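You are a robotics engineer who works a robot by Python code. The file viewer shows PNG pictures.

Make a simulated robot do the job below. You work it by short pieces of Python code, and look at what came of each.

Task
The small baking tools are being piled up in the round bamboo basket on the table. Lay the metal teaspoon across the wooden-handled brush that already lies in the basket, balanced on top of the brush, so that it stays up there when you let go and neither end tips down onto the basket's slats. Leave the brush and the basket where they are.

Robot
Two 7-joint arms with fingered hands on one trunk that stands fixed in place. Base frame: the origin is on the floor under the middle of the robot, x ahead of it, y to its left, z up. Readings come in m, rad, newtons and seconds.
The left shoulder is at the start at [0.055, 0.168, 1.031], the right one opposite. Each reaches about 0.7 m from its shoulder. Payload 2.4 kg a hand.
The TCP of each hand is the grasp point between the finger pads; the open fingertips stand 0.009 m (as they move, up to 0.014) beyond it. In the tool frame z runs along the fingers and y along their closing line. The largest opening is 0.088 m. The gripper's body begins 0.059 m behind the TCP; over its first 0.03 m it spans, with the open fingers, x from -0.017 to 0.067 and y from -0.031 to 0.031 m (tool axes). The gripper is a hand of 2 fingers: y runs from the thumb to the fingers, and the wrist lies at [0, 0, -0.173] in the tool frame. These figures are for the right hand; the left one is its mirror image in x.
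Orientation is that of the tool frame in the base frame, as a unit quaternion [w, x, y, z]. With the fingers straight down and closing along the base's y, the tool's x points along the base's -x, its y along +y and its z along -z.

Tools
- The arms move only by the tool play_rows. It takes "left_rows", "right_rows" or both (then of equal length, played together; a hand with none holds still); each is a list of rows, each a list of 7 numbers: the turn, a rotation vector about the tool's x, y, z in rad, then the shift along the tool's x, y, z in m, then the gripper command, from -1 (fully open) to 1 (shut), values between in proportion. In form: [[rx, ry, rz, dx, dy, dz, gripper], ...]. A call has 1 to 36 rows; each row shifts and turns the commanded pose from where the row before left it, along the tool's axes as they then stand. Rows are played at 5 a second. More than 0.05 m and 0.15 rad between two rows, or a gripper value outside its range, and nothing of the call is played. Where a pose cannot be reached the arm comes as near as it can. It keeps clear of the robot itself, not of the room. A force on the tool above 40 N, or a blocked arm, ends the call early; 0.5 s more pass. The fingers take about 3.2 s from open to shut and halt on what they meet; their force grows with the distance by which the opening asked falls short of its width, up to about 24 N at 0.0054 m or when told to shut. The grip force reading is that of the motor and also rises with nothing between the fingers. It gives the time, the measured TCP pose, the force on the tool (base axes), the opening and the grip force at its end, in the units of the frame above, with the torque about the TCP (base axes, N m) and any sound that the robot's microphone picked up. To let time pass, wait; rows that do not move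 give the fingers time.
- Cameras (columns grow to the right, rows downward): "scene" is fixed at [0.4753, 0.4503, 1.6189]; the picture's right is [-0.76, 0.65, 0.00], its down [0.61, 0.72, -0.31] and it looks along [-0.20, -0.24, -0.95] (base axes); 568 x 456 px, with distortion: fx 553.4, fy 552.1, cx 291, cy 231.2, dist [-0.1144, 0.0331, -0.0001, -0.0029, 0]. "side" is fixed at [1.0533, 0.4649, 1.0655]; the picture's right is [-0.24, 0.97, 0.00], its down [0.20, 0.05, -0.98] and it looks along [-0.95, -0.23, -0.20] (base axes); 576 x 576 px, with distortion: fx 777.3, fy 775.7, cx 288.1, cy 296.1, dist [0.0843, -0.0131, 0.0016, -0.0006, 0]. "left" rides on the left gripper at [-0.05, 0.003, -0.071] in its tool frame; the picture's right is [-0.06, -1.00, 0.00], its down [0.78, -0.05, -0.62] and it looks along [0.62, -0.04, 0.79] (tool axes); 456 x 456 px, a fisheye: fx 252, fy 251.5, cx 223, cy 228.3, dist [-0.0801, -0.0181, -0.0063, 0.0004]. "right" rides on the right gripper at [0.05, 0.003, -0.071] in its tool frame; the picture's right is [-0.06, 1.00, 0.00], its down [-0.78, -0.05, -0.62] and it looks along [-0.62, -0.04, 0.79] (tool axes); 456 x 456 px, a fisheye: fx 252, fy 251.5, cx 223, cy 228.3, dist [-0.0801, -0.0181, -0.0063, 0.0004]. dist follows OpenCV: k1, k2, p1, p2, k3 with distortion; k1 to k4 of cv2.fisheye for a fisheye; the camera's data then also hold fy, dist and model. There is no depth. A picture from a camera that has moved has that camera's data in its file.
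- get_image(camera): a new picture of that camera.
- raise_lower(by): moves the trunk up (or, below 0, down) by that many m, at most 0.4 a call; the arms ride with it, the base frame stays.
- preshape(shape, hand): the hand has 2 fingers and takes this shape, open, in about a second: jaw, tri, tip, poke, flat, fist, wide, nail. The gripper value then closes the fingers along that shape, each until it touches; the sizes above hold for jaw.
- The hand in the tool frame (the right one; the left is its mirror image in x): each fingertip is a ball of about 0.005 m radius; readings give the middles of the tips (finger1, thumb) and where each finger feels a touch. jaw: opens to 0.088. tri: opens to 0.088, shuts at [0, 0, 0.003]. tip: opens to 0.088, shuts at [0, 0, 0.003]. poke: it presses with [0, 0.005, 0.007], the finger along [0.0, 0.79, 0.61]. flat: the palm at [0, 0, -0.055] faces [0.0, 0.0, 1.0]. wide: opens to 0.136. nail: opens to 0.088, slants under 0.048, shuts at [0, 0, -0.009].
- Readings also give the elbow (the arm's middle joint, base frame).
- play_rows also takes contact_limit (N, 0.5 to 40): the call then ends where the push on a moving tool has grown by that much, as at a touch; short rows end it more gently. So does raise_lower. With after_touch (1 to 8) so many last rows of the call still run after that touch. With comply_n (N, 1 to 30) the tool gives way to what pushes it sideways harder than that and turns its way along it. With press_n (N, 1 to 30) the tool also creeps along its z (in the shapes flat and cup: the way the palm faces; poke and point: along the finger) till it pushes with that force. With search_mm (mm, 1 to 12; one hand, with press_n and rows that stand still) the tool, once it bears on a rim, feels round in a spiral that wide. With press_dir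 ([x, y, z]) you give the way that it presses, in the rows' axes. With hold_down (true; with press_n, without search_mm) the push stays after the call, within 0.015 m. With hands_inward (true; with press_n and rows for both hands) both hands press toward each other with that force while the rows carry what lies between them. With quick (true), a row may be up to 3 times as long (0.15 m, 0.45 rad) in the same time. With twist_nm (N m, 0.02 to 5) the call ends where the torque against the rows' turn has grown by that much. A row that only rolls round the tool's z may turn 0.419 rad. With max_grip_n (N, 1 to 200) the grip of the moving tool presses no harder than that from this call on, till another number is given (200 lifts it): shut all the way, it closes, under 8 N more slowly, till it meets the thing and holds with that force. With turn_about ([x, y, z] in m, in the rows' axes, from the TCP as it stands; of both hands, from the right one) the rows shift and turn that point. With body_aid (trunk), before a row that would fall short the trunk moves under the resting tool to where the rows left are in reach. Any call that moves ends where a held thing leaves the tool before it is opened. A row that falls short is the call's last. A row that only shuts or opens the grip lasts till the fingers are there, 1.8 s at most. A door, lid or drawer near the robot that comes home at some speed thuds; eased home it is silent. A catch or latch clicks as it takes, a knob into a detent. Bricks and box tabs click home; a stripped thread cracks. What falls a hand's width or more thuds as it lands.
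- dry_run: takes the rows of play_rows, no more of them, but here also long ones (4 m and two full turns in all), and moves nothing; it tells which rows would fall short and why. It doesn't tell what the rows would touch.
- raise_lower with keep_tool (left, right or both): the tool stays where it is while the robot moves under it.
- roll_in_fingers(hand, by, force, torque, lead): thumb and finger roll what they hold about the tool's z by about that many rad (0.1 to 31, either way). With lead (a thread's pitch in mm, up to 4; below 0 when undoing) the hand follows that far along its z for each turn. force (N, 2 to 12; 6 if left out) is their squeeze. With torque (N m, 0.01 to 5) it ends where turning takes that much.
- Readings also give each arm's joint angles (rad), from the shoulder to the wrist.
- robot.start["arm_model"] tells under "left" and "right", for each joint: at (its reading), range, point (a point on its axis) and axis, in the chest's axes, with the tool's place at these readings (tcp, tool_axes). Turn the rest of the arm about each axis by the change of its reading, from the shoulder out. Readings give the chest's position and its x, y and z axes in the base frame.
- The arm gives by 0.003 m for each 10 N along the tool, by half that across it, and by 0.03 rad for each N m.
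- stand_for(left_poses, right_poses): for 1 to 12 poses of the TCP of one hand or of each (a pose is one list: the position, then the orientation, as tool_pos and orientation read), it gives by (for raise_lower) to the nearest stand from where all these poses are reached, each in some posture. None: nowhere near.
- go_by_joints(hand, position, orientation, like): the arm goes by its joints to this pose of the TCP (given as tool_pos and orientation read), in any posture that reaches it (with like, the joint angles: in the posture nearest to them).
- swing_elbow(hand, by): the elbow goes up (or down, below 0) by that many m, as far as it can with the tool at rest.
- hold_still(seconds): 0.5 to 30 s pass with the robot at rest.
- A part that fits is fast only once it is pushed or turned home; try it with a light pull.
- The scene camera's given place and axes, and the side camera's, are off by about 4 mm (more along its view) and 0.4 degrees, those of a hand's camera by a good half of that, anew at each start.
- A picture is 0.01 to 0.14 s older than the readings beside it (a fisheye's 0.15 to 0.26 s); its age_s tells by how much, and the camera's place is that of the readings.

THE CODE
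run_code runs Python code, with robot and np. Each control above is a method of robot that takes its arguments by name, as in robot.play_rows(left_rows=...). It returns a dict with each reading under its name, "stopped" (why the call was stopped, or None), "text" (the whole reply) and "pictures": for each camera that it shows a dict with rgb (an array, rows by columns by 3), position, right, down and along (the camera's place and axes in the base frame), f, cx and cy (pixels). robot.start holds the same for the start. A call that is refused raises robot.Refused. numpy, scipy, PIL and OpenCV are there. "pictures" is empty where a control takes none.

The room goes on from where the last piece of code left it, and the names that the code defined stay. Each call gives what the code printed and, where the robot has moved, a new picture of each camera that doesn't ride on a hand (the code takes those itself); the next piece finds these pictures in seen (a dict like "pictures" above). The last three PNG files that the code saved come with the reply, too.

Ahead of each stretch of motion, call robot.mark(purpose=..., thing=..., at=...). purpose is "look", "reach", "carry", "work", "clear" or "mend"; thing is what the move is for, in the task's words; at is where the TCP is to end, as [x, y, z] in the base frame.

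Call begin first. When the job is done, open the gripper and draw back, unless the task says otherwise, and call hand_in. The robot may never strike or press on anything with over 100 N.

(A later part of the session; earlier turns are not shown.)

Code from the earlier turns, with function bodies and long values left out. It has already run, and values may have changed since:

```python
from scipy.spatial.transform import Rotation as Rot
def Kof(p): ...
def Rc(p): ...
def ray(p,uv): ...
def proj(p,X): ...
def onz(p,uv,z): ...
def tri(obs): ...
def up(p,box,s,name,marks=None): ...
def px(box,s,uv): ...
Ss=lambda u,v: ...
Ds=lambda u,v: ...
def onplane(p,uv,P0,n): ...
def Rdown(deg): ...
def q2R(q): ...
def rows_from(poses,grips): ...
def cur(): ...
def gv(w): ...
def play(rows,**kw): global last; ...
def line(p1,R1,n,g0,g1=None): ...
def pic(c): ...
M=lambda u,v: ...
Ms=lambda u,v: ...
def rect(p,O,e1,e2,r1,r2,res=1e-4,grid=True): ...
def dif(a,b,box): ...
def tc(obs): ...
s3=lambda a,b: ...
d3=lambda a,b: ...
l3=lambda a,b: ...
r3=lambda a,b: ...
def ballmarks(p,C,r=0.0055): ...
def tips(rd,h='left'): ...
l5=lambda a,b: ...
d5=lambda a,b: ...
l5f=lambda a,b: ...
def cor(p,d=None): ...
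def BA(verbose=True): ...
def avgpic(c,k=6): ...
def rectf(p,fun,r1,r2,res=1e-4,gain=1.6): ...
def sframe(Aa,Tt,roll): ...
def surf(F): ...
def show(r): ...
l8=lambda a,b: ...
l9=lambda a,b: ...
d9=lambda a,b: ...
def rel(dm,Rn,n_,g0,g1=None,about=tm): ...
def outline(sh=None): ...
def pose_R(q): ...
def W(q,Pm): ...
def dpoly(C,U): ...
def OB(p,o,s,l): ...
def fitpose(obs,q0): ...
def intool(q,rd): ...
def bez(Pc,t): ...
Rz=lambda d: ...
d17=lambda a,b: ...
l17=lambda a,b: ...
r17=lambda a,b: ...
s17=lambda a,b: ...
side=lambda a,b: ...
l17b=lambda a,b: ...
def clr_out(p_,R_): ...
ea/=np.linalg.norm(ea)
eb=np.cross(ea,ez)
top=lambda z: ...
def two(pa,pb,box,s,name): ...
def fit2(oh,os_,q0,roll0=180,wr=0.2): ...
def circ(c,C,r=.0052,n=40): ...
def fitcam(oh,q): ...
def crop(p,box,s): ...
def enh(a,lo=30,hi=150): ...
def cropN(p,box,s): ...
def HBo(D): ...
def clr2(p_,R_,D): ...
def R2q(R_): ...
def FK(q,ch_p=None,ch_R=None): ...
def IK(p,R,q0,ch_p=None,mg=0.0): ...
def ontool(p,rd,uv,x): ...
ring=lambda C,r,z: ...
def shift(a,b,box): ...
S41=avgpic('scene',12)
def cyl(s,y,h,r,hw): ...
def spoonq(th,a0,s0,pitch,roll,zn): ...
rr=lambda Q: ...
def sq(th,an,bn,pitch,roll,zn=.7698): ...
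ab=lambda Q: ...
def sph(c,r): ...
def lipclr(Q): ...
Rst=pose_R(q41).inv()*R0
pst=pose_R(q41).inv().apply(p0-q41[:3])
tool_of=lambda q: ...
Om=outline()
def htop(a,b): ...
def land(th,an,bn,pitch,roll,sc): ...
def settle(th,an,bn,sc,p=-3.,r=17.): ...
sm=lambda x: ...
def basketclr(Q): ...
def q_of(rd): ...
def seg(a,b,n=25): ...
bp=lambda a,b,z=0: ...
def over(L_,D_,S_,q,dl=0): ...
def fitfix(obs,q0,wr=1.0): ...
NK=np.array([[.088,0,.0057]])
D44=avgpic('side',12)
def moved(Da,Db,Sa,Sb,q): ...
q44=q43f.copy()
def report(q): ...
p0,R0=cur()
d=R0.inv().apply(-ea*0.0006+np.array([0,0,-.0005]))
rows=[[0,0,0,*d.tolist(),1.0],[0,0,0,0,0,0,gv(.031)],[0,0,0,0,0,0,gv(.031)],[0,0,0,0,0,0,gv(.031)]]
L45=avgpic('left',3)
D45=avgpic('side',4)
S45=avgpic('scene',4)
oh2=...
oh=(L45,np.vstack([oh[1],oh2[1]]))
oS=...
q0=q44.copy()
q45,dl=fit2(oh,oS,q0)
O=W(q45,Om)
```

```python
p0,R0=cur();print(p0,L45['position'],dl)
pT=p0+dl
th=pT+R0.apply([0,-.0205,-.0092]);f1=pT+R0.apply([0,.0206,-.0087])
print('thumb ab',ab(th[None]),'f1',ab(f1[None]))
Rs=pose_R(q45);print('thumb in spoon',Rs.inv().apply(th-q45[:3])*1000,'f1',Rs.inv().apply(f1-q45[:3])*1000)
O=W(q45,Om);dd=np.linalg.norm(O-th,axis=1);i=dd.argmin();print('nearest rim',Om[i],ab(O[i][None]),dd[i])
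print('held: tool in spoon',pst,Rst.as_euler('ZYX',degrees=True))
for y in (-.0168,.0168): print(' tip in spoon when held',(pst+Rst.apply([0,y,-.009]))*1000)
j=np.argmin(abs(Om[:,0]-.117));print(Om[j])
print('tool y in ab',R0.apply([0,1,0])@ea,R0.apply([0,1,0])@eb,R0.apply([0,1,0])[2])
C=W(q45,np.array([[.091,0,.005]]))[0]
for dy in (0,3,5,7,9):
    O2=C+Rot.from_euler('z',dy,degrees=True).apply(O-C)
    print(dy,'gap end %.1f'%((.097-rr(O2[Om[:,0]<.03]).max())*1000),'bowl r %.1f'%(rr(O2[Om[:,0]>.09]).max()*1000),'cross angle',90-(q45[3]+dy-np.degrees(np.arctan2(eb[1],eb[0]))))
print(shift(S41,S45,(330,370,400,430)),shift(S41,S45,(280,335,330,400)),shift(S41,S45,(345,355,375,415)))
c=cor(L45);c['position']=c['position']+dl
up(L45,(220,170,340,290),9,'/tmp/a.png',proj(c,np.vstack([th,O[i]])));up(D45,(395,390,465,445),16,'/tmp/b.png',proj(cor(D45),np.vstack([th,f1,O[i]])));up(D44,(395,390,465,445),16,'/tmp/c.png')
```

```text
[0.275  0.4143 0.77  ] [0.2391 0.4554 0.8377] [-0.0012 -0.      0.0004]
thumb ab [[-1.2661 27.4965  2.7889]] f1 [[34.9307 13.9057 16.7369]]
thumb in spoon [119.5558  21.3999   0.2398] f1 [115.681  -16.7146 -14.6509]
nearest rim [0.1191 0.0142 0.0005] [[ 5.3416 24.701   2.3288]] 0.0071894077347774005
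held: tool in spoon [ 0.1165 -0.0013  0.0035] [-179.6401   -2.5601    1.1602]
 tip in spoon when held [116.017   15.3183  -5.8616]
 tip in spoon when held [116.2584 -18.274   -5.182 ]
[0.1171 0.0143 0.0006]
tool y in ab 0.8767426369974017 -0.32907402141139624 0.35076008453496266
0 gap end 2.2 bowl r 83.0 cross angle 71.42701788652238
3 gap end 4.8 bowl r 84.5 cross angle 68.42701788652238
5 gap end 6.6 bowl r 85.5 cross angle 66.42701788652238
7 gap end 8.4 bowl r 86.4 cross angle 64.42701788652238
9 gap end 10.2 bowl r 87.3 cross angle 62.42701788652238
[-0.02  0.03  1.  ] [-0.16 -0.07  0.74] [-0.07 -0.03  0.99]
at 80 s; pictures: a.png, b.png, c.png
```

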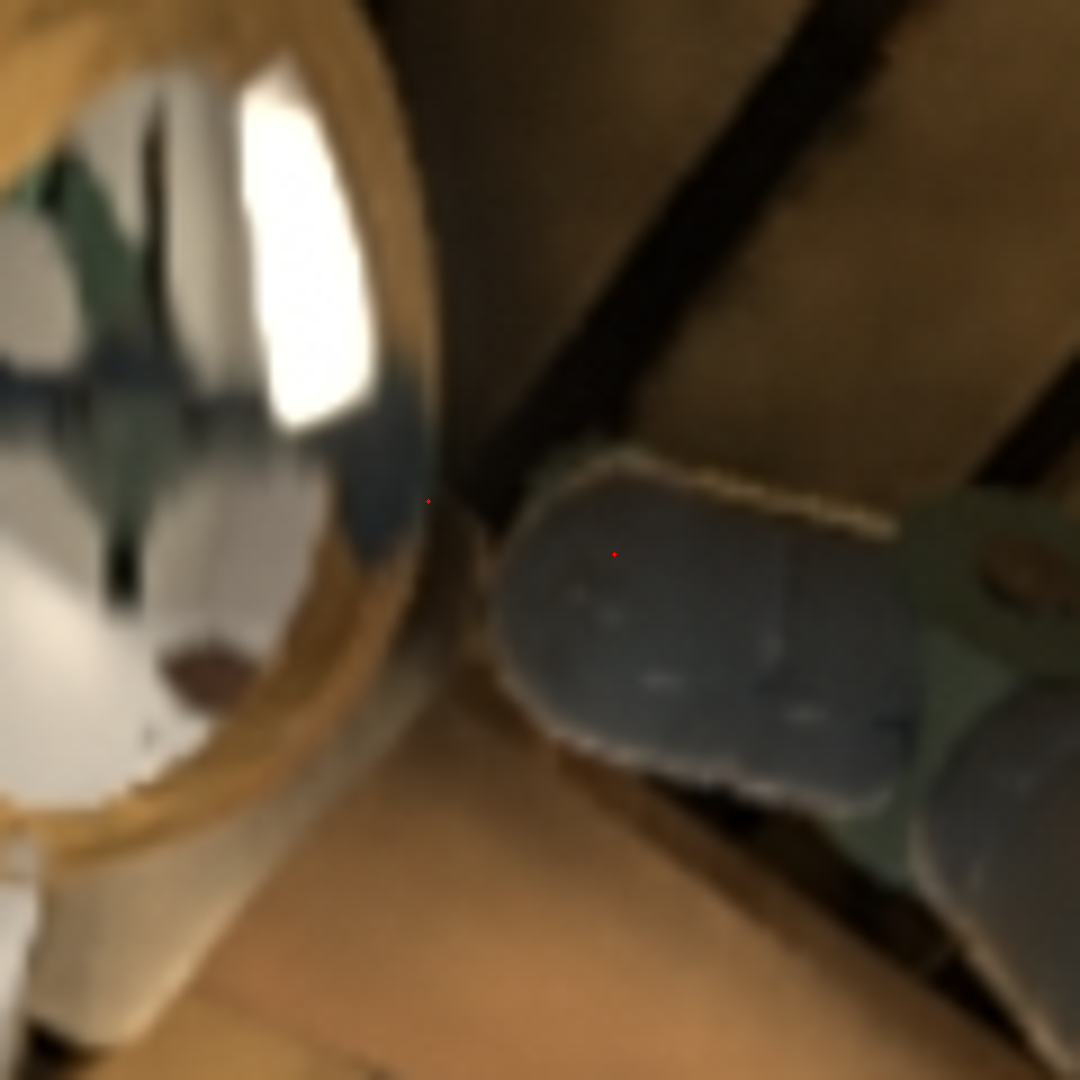

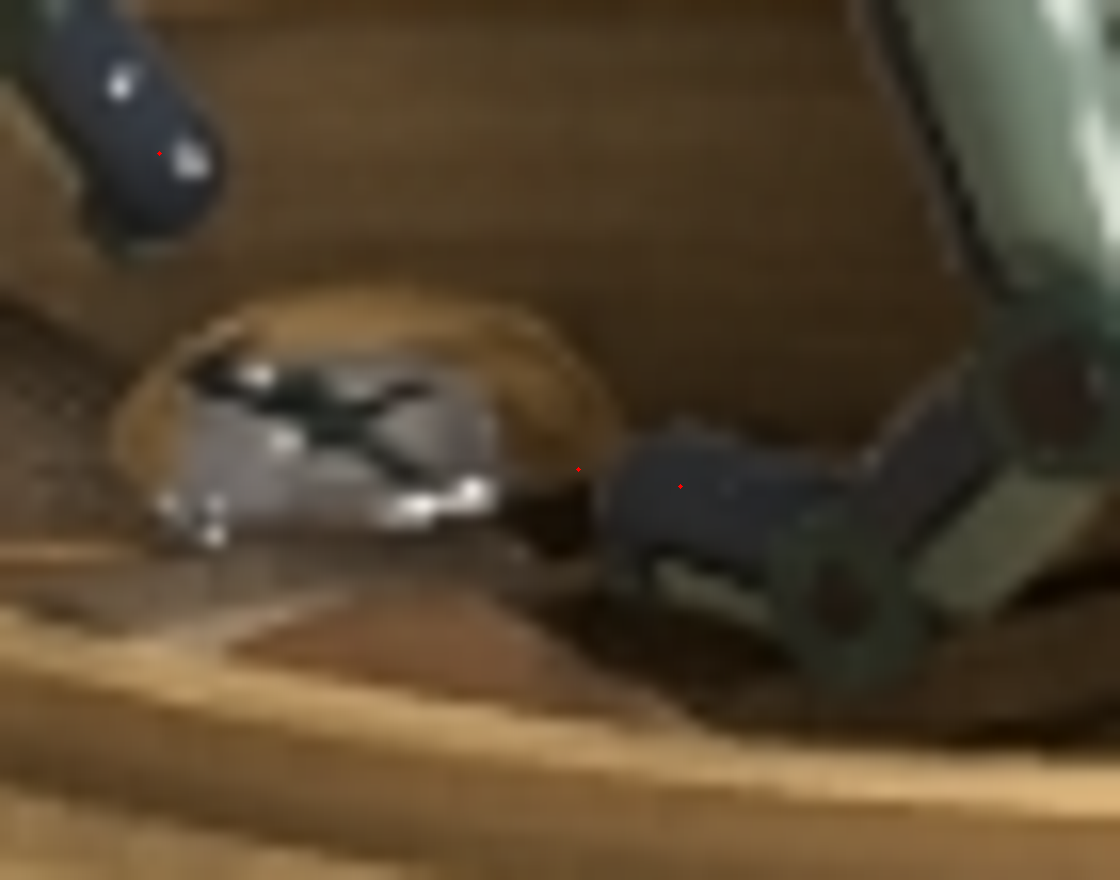

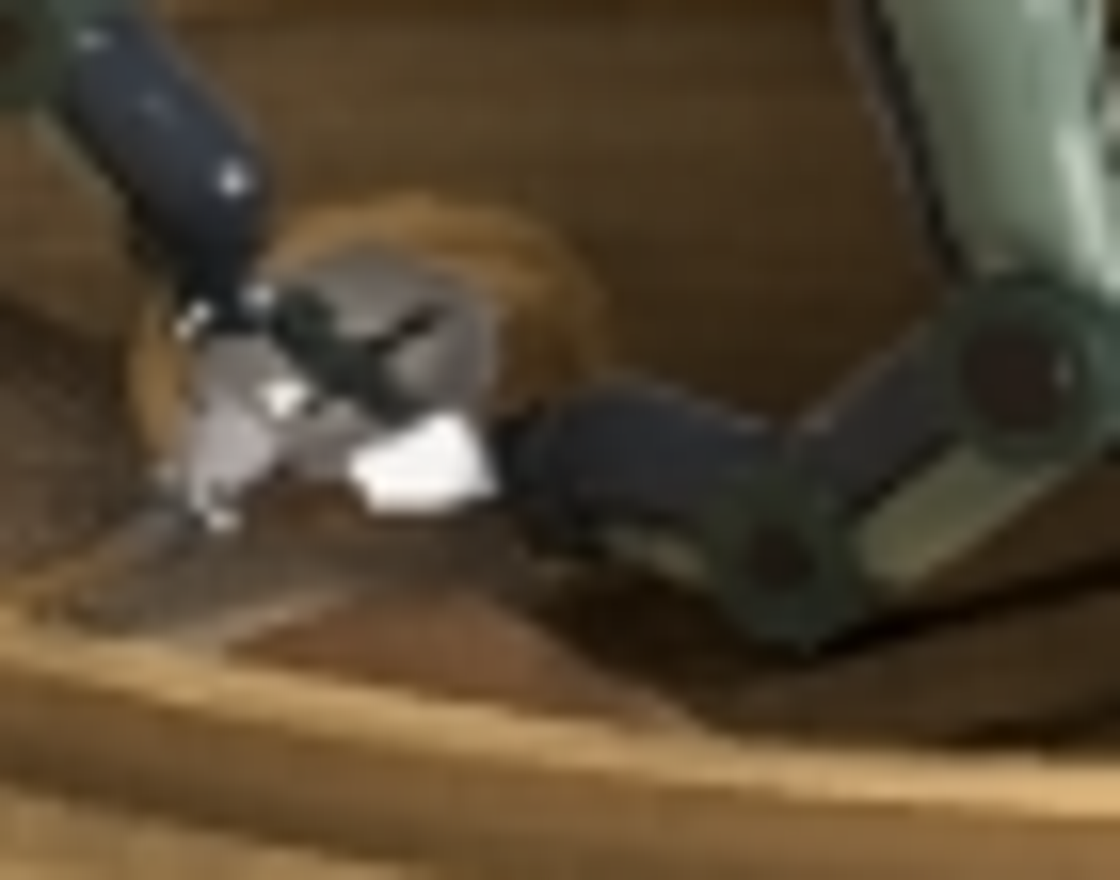

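```python
robot.mark(purpose='work',thing='metal teaspoon',at=cur()[0].tolist())
g=gv(.021)
r=play([[0,0,0,0,0,0,g]]*3)
L46=avgpic('left',3);D46=avgpic('side',4);S46=avgpic('scene',4)
up(L46,(60,40,400,390),3,'/tmp/a.png');up(D46,(340,345,490,455),8,'/tmp/b.png');up(S46,(288,295,378,345),13,'/tmp/c.png')
```

```text
time_s: 81.0
left_tool_pos: [0.275, 0.4144, 0.7701]
left_orientation: [0.175, 0.961, -0.211, -0.034]
left_contact_force: [0.1, -0.2, 0.8]
left_mean force: [0.14, 0.0, -0.09]
left_torque: [0.04, -0.04, 0.01]
left_gripper_width: 0.0207
left_grip_force: 0.1
left_fingertips: [[-0.0002, 0.0165, -0.0082], [-0.0002, -0.0161, -0.0088]]
left_joint angles: [-0.049, 2.14, -0.567, 1.719, -0.595, 1.033, 0.698]
left joints allow a turn about the tool's z of: [4.014, -2.967]
at 81 s; pictures: scene, side, a.png, b.png, c.png
```

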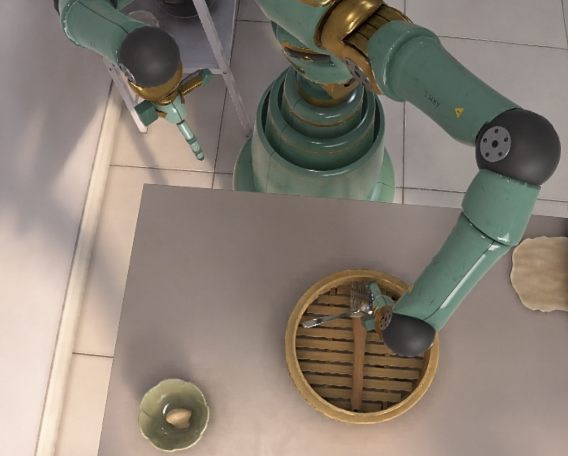

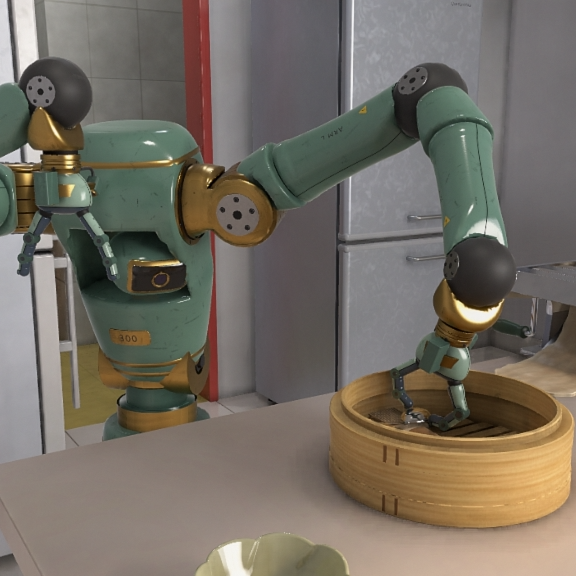

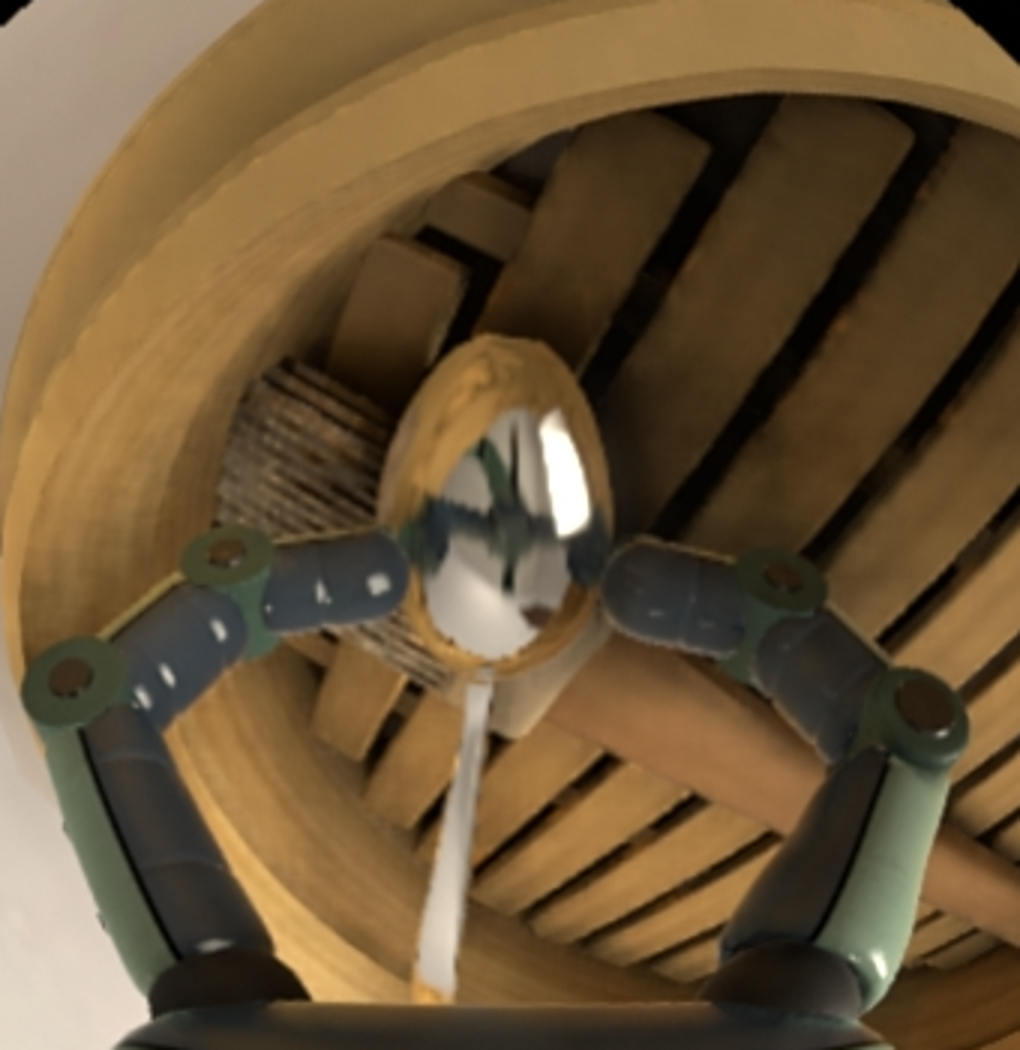

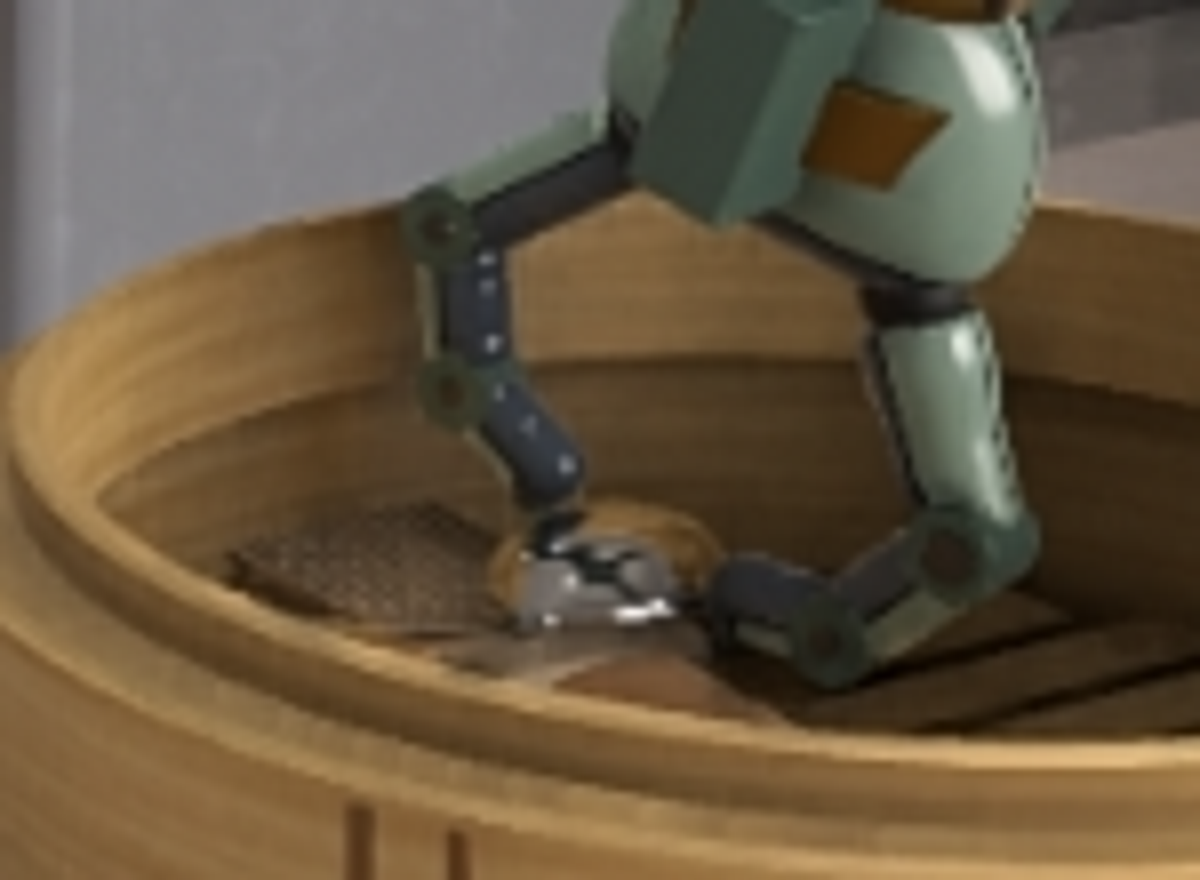

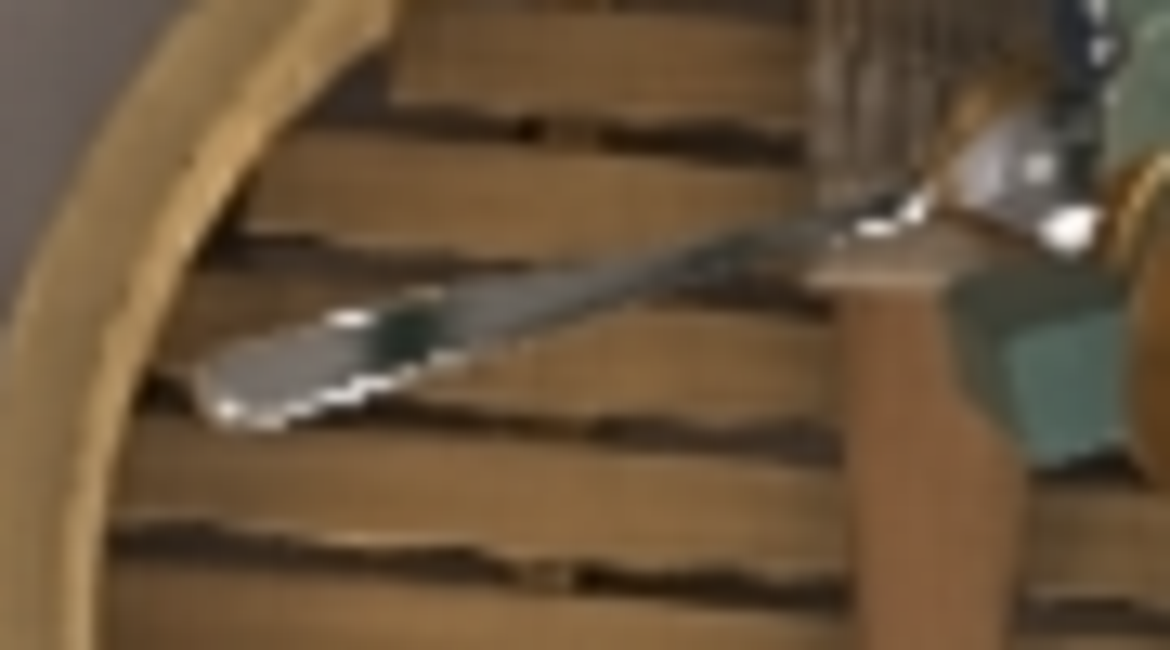

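```python
p0,R0=cur()
zt=R0.apply([0,0,1])
P=[p0,p0-zt*0.06,p0+np.array([.02,.03,.125]),p0+np.array([-.03,-.01,.165])]
n=14;t=np.linspace(0,1,n+1);s=0.12*t+0.88*(3*t**2-2*t**3)
pts=[(1-k)**3*P[0]+3*(1-k)**2*k*P[1]+3*(1-k)*k*k*P[2]+k**3*P[3] for k in s]
ws_=[float(np.interp(p[2]-p0[2],[0,.03,.16],[.029,.029,.088])) for p in pts[1:]]
rows=[[0,0,0,0,0,0,gv(.029)]]+[[0,0,0,*R0.inv().apply(b-a).tolist(),gv(w)] for a,b,w in zip(pts[:-1],pts[1:],ws_)]
print(np.round((np.array(pts)-p0)*1000,1),np.round(ws_,3))
dr=robot.dry_run(left_rows=rows);print(dr['text'])
```

```text
[[  0.    0.    0. ]
 [  0.5   1.2   3.6]
 [  1.7   3.7  11.3]
 [  3.3   7.   22.4]
 [  5.1  10.6  36.5]
 [  6.6  13.9  52.8]
 [  7.4  16.3  70.4]
 [  6.9  17.2  88.6]
 [  4.5  16.3 106.2]
 [  0.1  13.4 122.4]
 [ -6.2   8.8 136.6]
 [-13.5   3.1 148.1]
 [-20.9  -2.7 156.7]
 [-26.9  -7.5 162.4]
 [-30.  -10.  165. ]] [0.029 0.029 0.029 0.032 0.039 0.047 0.056 0.064 0.071 0.077 0.083 0.087 0.088 0.088]
every row is in reach
left fingertips at the last pose, as now bent (base frame): [[0.241, 0.393, 0.949], [0.254, 0.421, 0.938]]
at 81 s; pictures: scene, side
```

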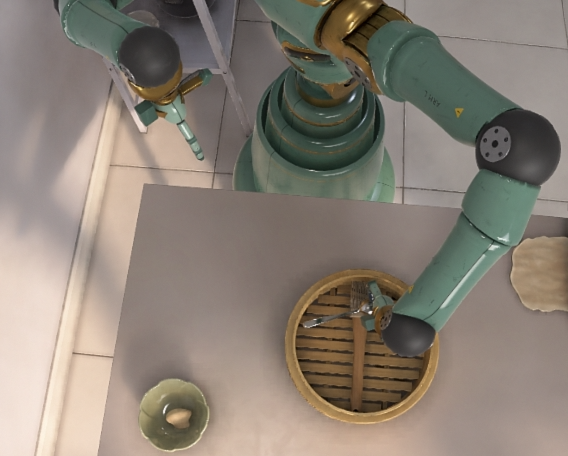

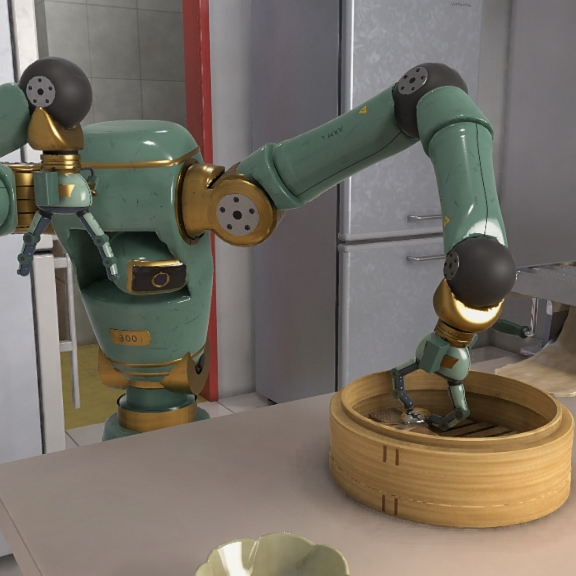

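```python
robot.mark(purpose='clear',thing='metal teaspoon',at=pts[-1].tolist())
r=play(rows)
L47=avgpic('left',3);D47=avgpic('side',6);S47=avgpic('scene',6)
up(L47,(0,0,456,456),2,'/tmp/a.png');up(D47,(340,365,490,455),9,'/tmp/b.png');up(S47,(280,262,445,430),7,'/tmp/c.png')
```

```text
time_s: 84.9
left_tool_pos: [0.246, 0.4033, 0.9359]
left_orientation: [0.175, 0.961, -0.211, -0.034]
left_contact_force: [0.6, 1.0, 0.2]
left_torque: [-0.01, 0.01, -0.01]
left_gripper_width: 0.088
left_grip_force: 0.1
left_fingertips: [[0.0009, 0.0496, 0.004], [0.0002, -0.0504, 0.0031]]
left_joint angles: [0.485, 2.33, -0.599, 1.758, -0.595, 1.532, 0.834]
left joints allow a turn about the tool's z of: [4.189, -2.443]
at 85 s; pictures: scene, side, a.png, b.png, c.png
```

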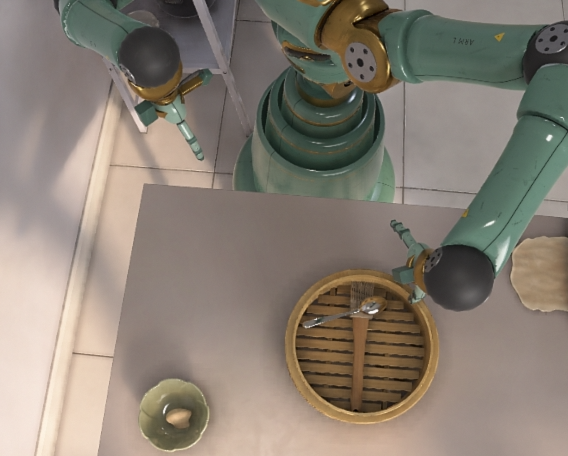

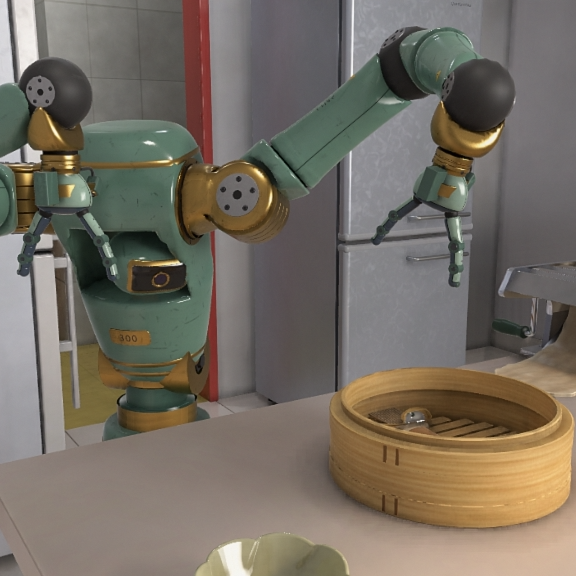

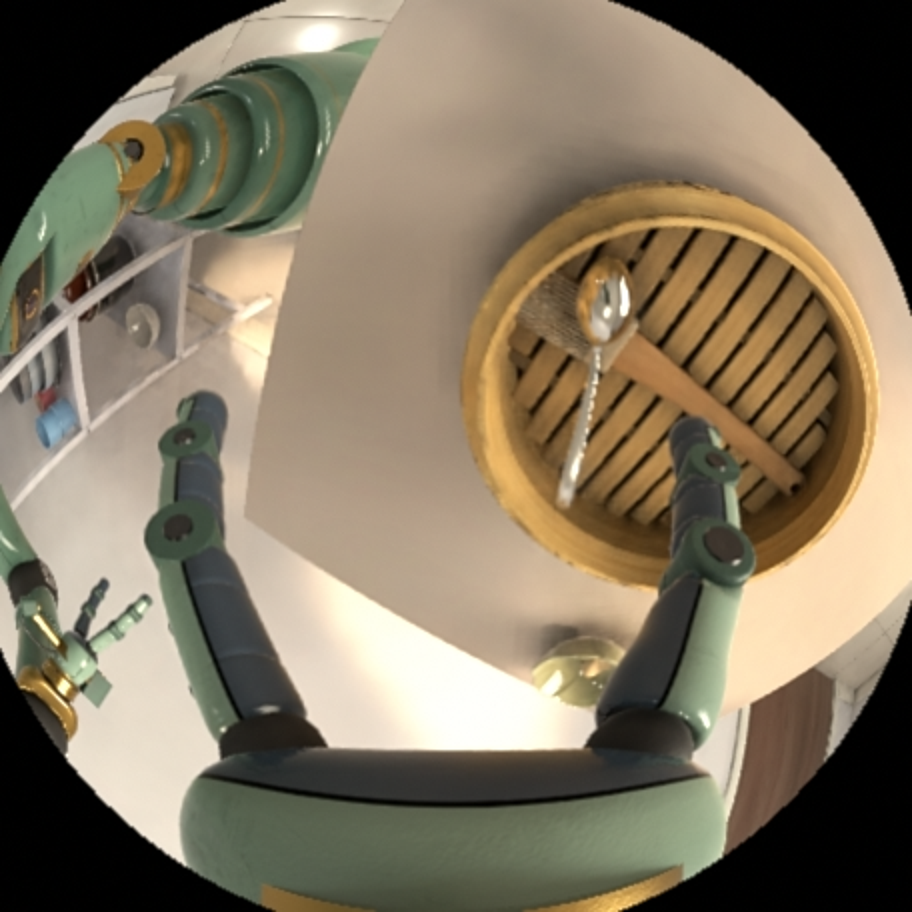

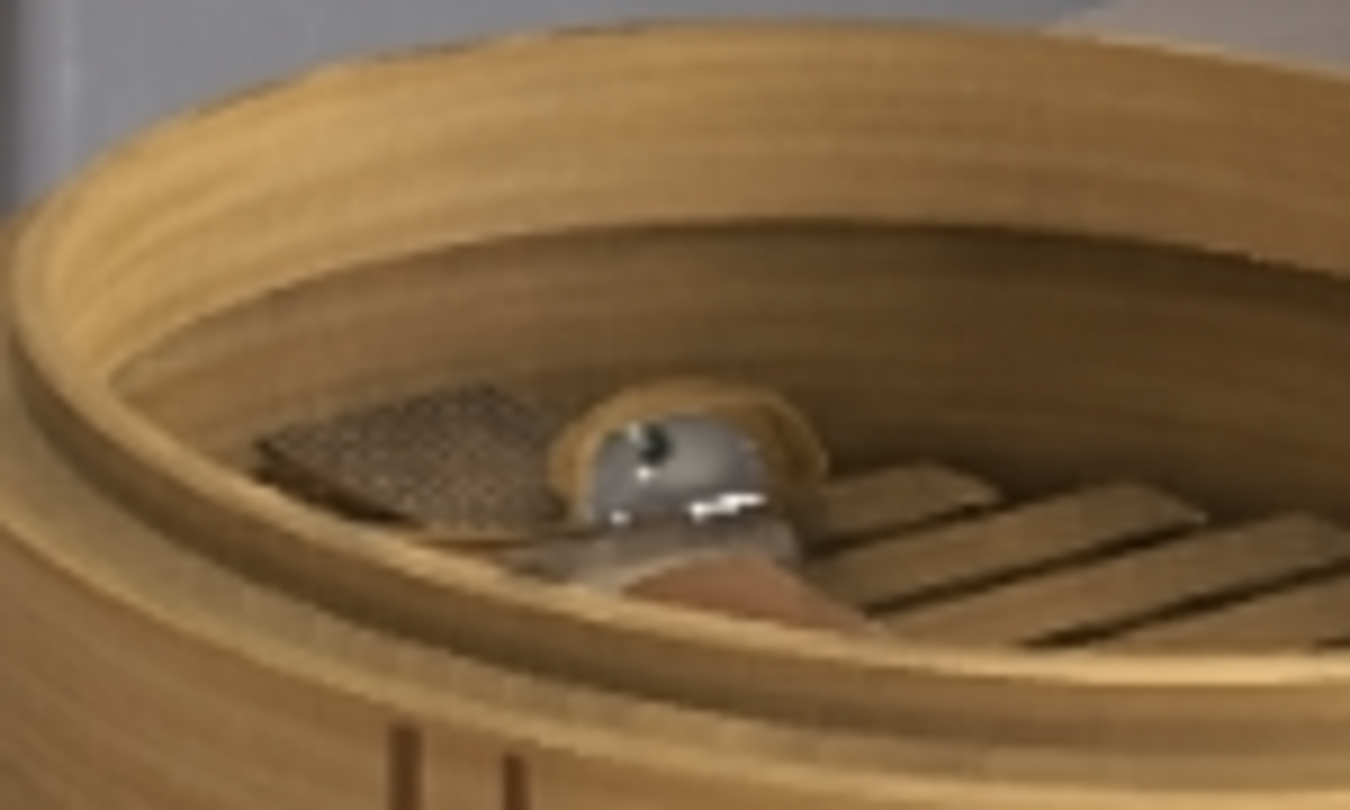

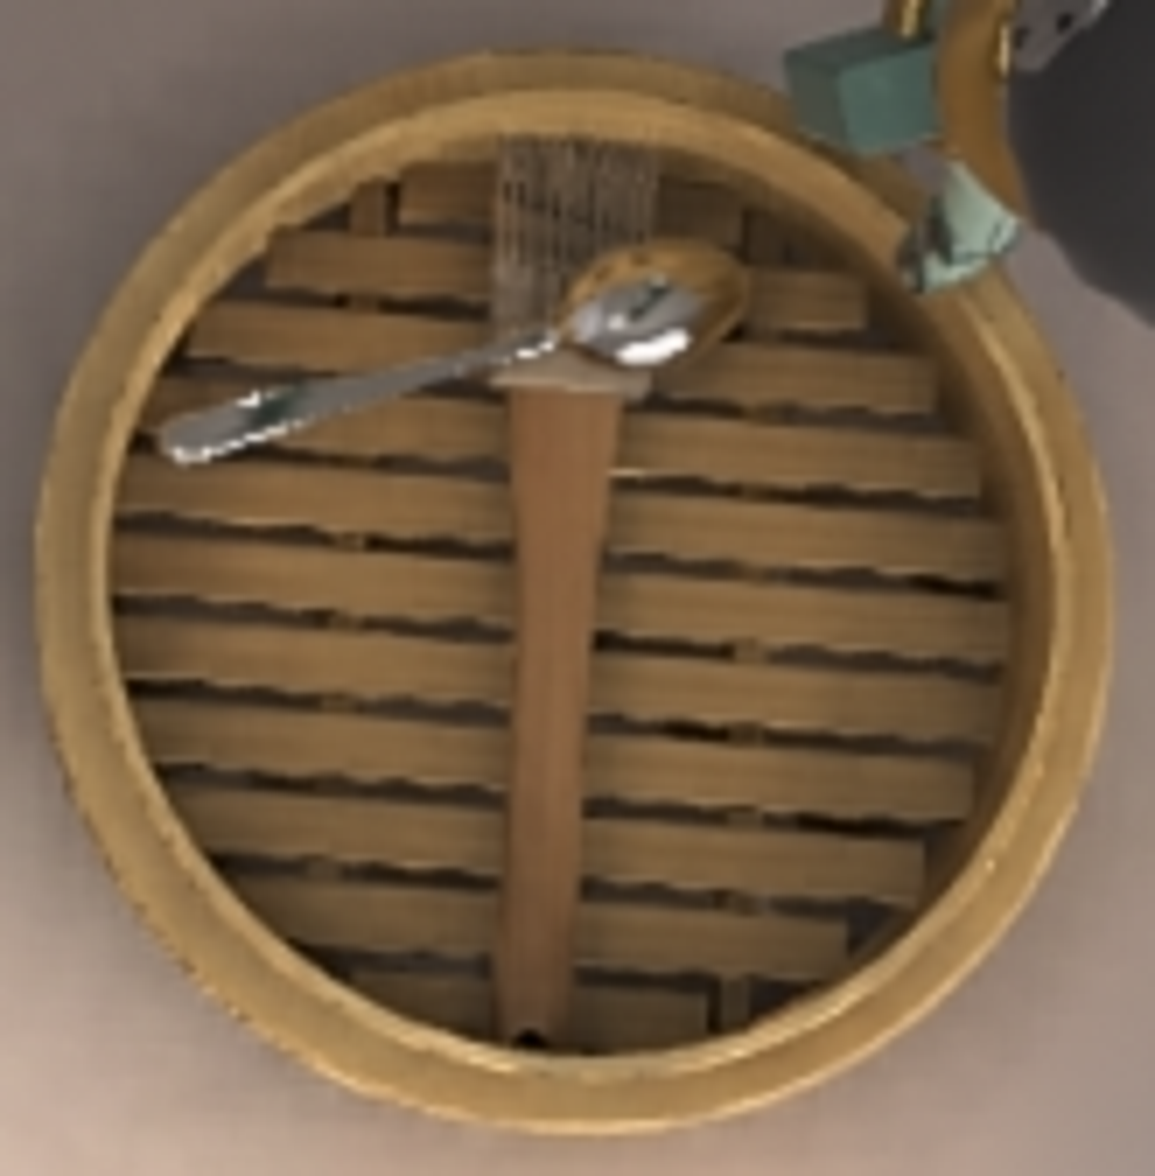

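```python
r=robot.hold_still(seconds=3)
L48=avgpic('left',4);D48=avgpic('side',6);S48=avgpic('scene',6)
print('spoon drift px: handle',shift(S47,S48,(301,315,325,331)),'bowl',shift(S47,S48,(360,295,388,316)),'side',shift(D47,D48,(400,405,433,425)))
S0=robot.start['pictures']['scene'];D0=robot.start['pictures']['side']
print('vs start: basket',shift(S0,S48,(330,370,400,430)),'brush',shift(S0,S48,(345,340,375,415)),'bristles',shift(S0,S48,(346,278,378,294)),'bowl',shift(S0,S48,(135,375,215,452)),'side basket',shift(D0,D48,(330,440,560,520)))
oS=OB(S47,(280,262),7,[(156,445),(175,420),(255,395),(380,372),(480,345),(190,466),(270,440),(360,408),(450,377),(568,300),(600,260),(650,240),(700,238),(738,258),(746,290),(725,328),(690,355),(640,368),(595,362)])
oD=OB(D47,(340,365),9,[(548,470),(560,498),(582,520),(826,465),(810,488),(700,522),(440,541),(500,543)])
q0=q45.copy();q0[3]+=4;q0[:3]=0;q0[:3]=W(q45,NK)[0]-W(q0,NK)[0]
q48=fitfix([oS,oD],q0,0.1)
O=W(q48,Om);print('neck',ab(W(q48,NK)),'wall gap handle',(.097-rr(O[Om[:,0]<.03]).max())*1e3,'bowl',(.097-rr(O[Om[:,0]>.09]).max())*1e3,'above slats: end',(O[0,2]-.7585)*1e3,'tip',(O[np.argmax(Om[:,0]),2]-.7585)*1e3)
up(L48,(235,100,375,280),6,'/tmp/a.png');up(D48,(365,395,445,445),14,'/tmp/b.png',proj(cor(D48),O[::2]))
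```

```text
spoon drift px: handle [ 0.07 -0.01  0.99] bowl [0.02 0.   1.  ] side [ 0.   -0.03  1.  ]
vs start: basket [-0.04  0.    1.  ] brush [-0.02 -0.03  1.  ] bristles [-0.14 -0.03  0.98] bowl [-0.02 -0.01  1.  ] side basket [-0.01  0.07  1.  ]
pose [  0.3815   0.3678   0.7939 157.6334 -10.6554 186.7889] rms 1.61
neck [[  9.6687 -10.7965   3.085 ]] wall gap handle 5.424128934713599 bowl 11.529724440233243 above slats: end 35.96243125089804 tip 9.433559815957949
at 88 s; pictures: scene, side, a.png, b.png
```

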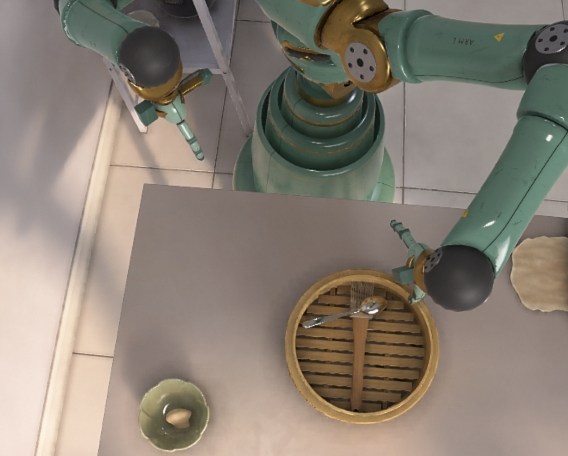

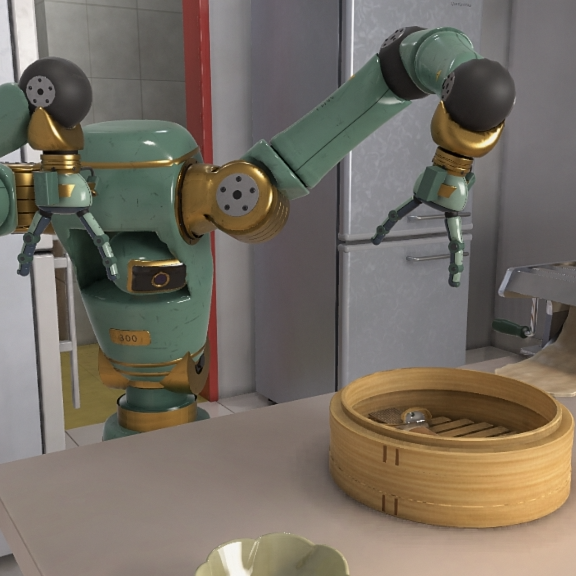

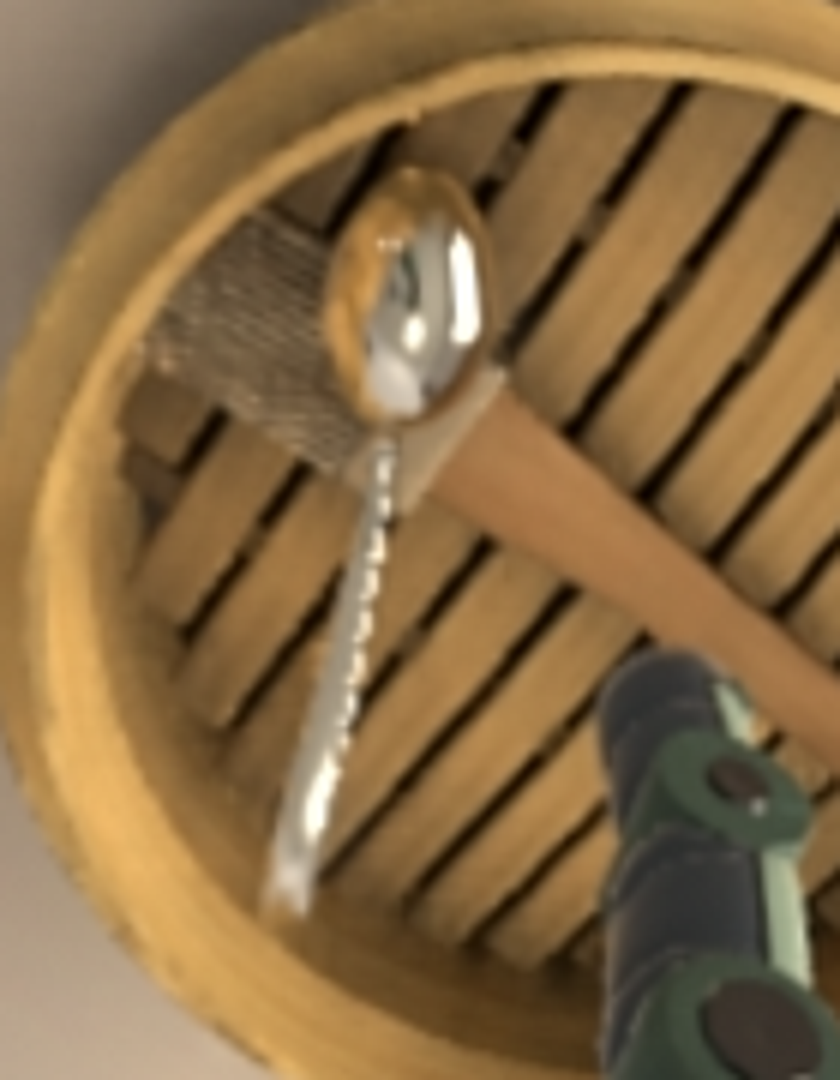

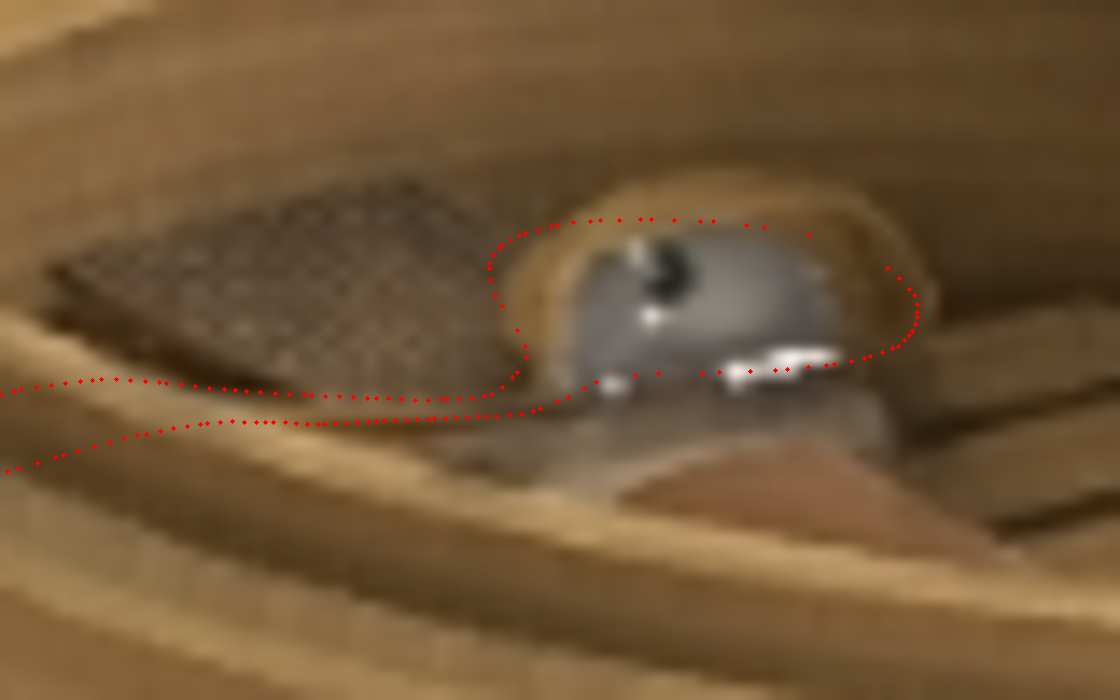

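Request:
hand_in()

```text
Handed in.
```

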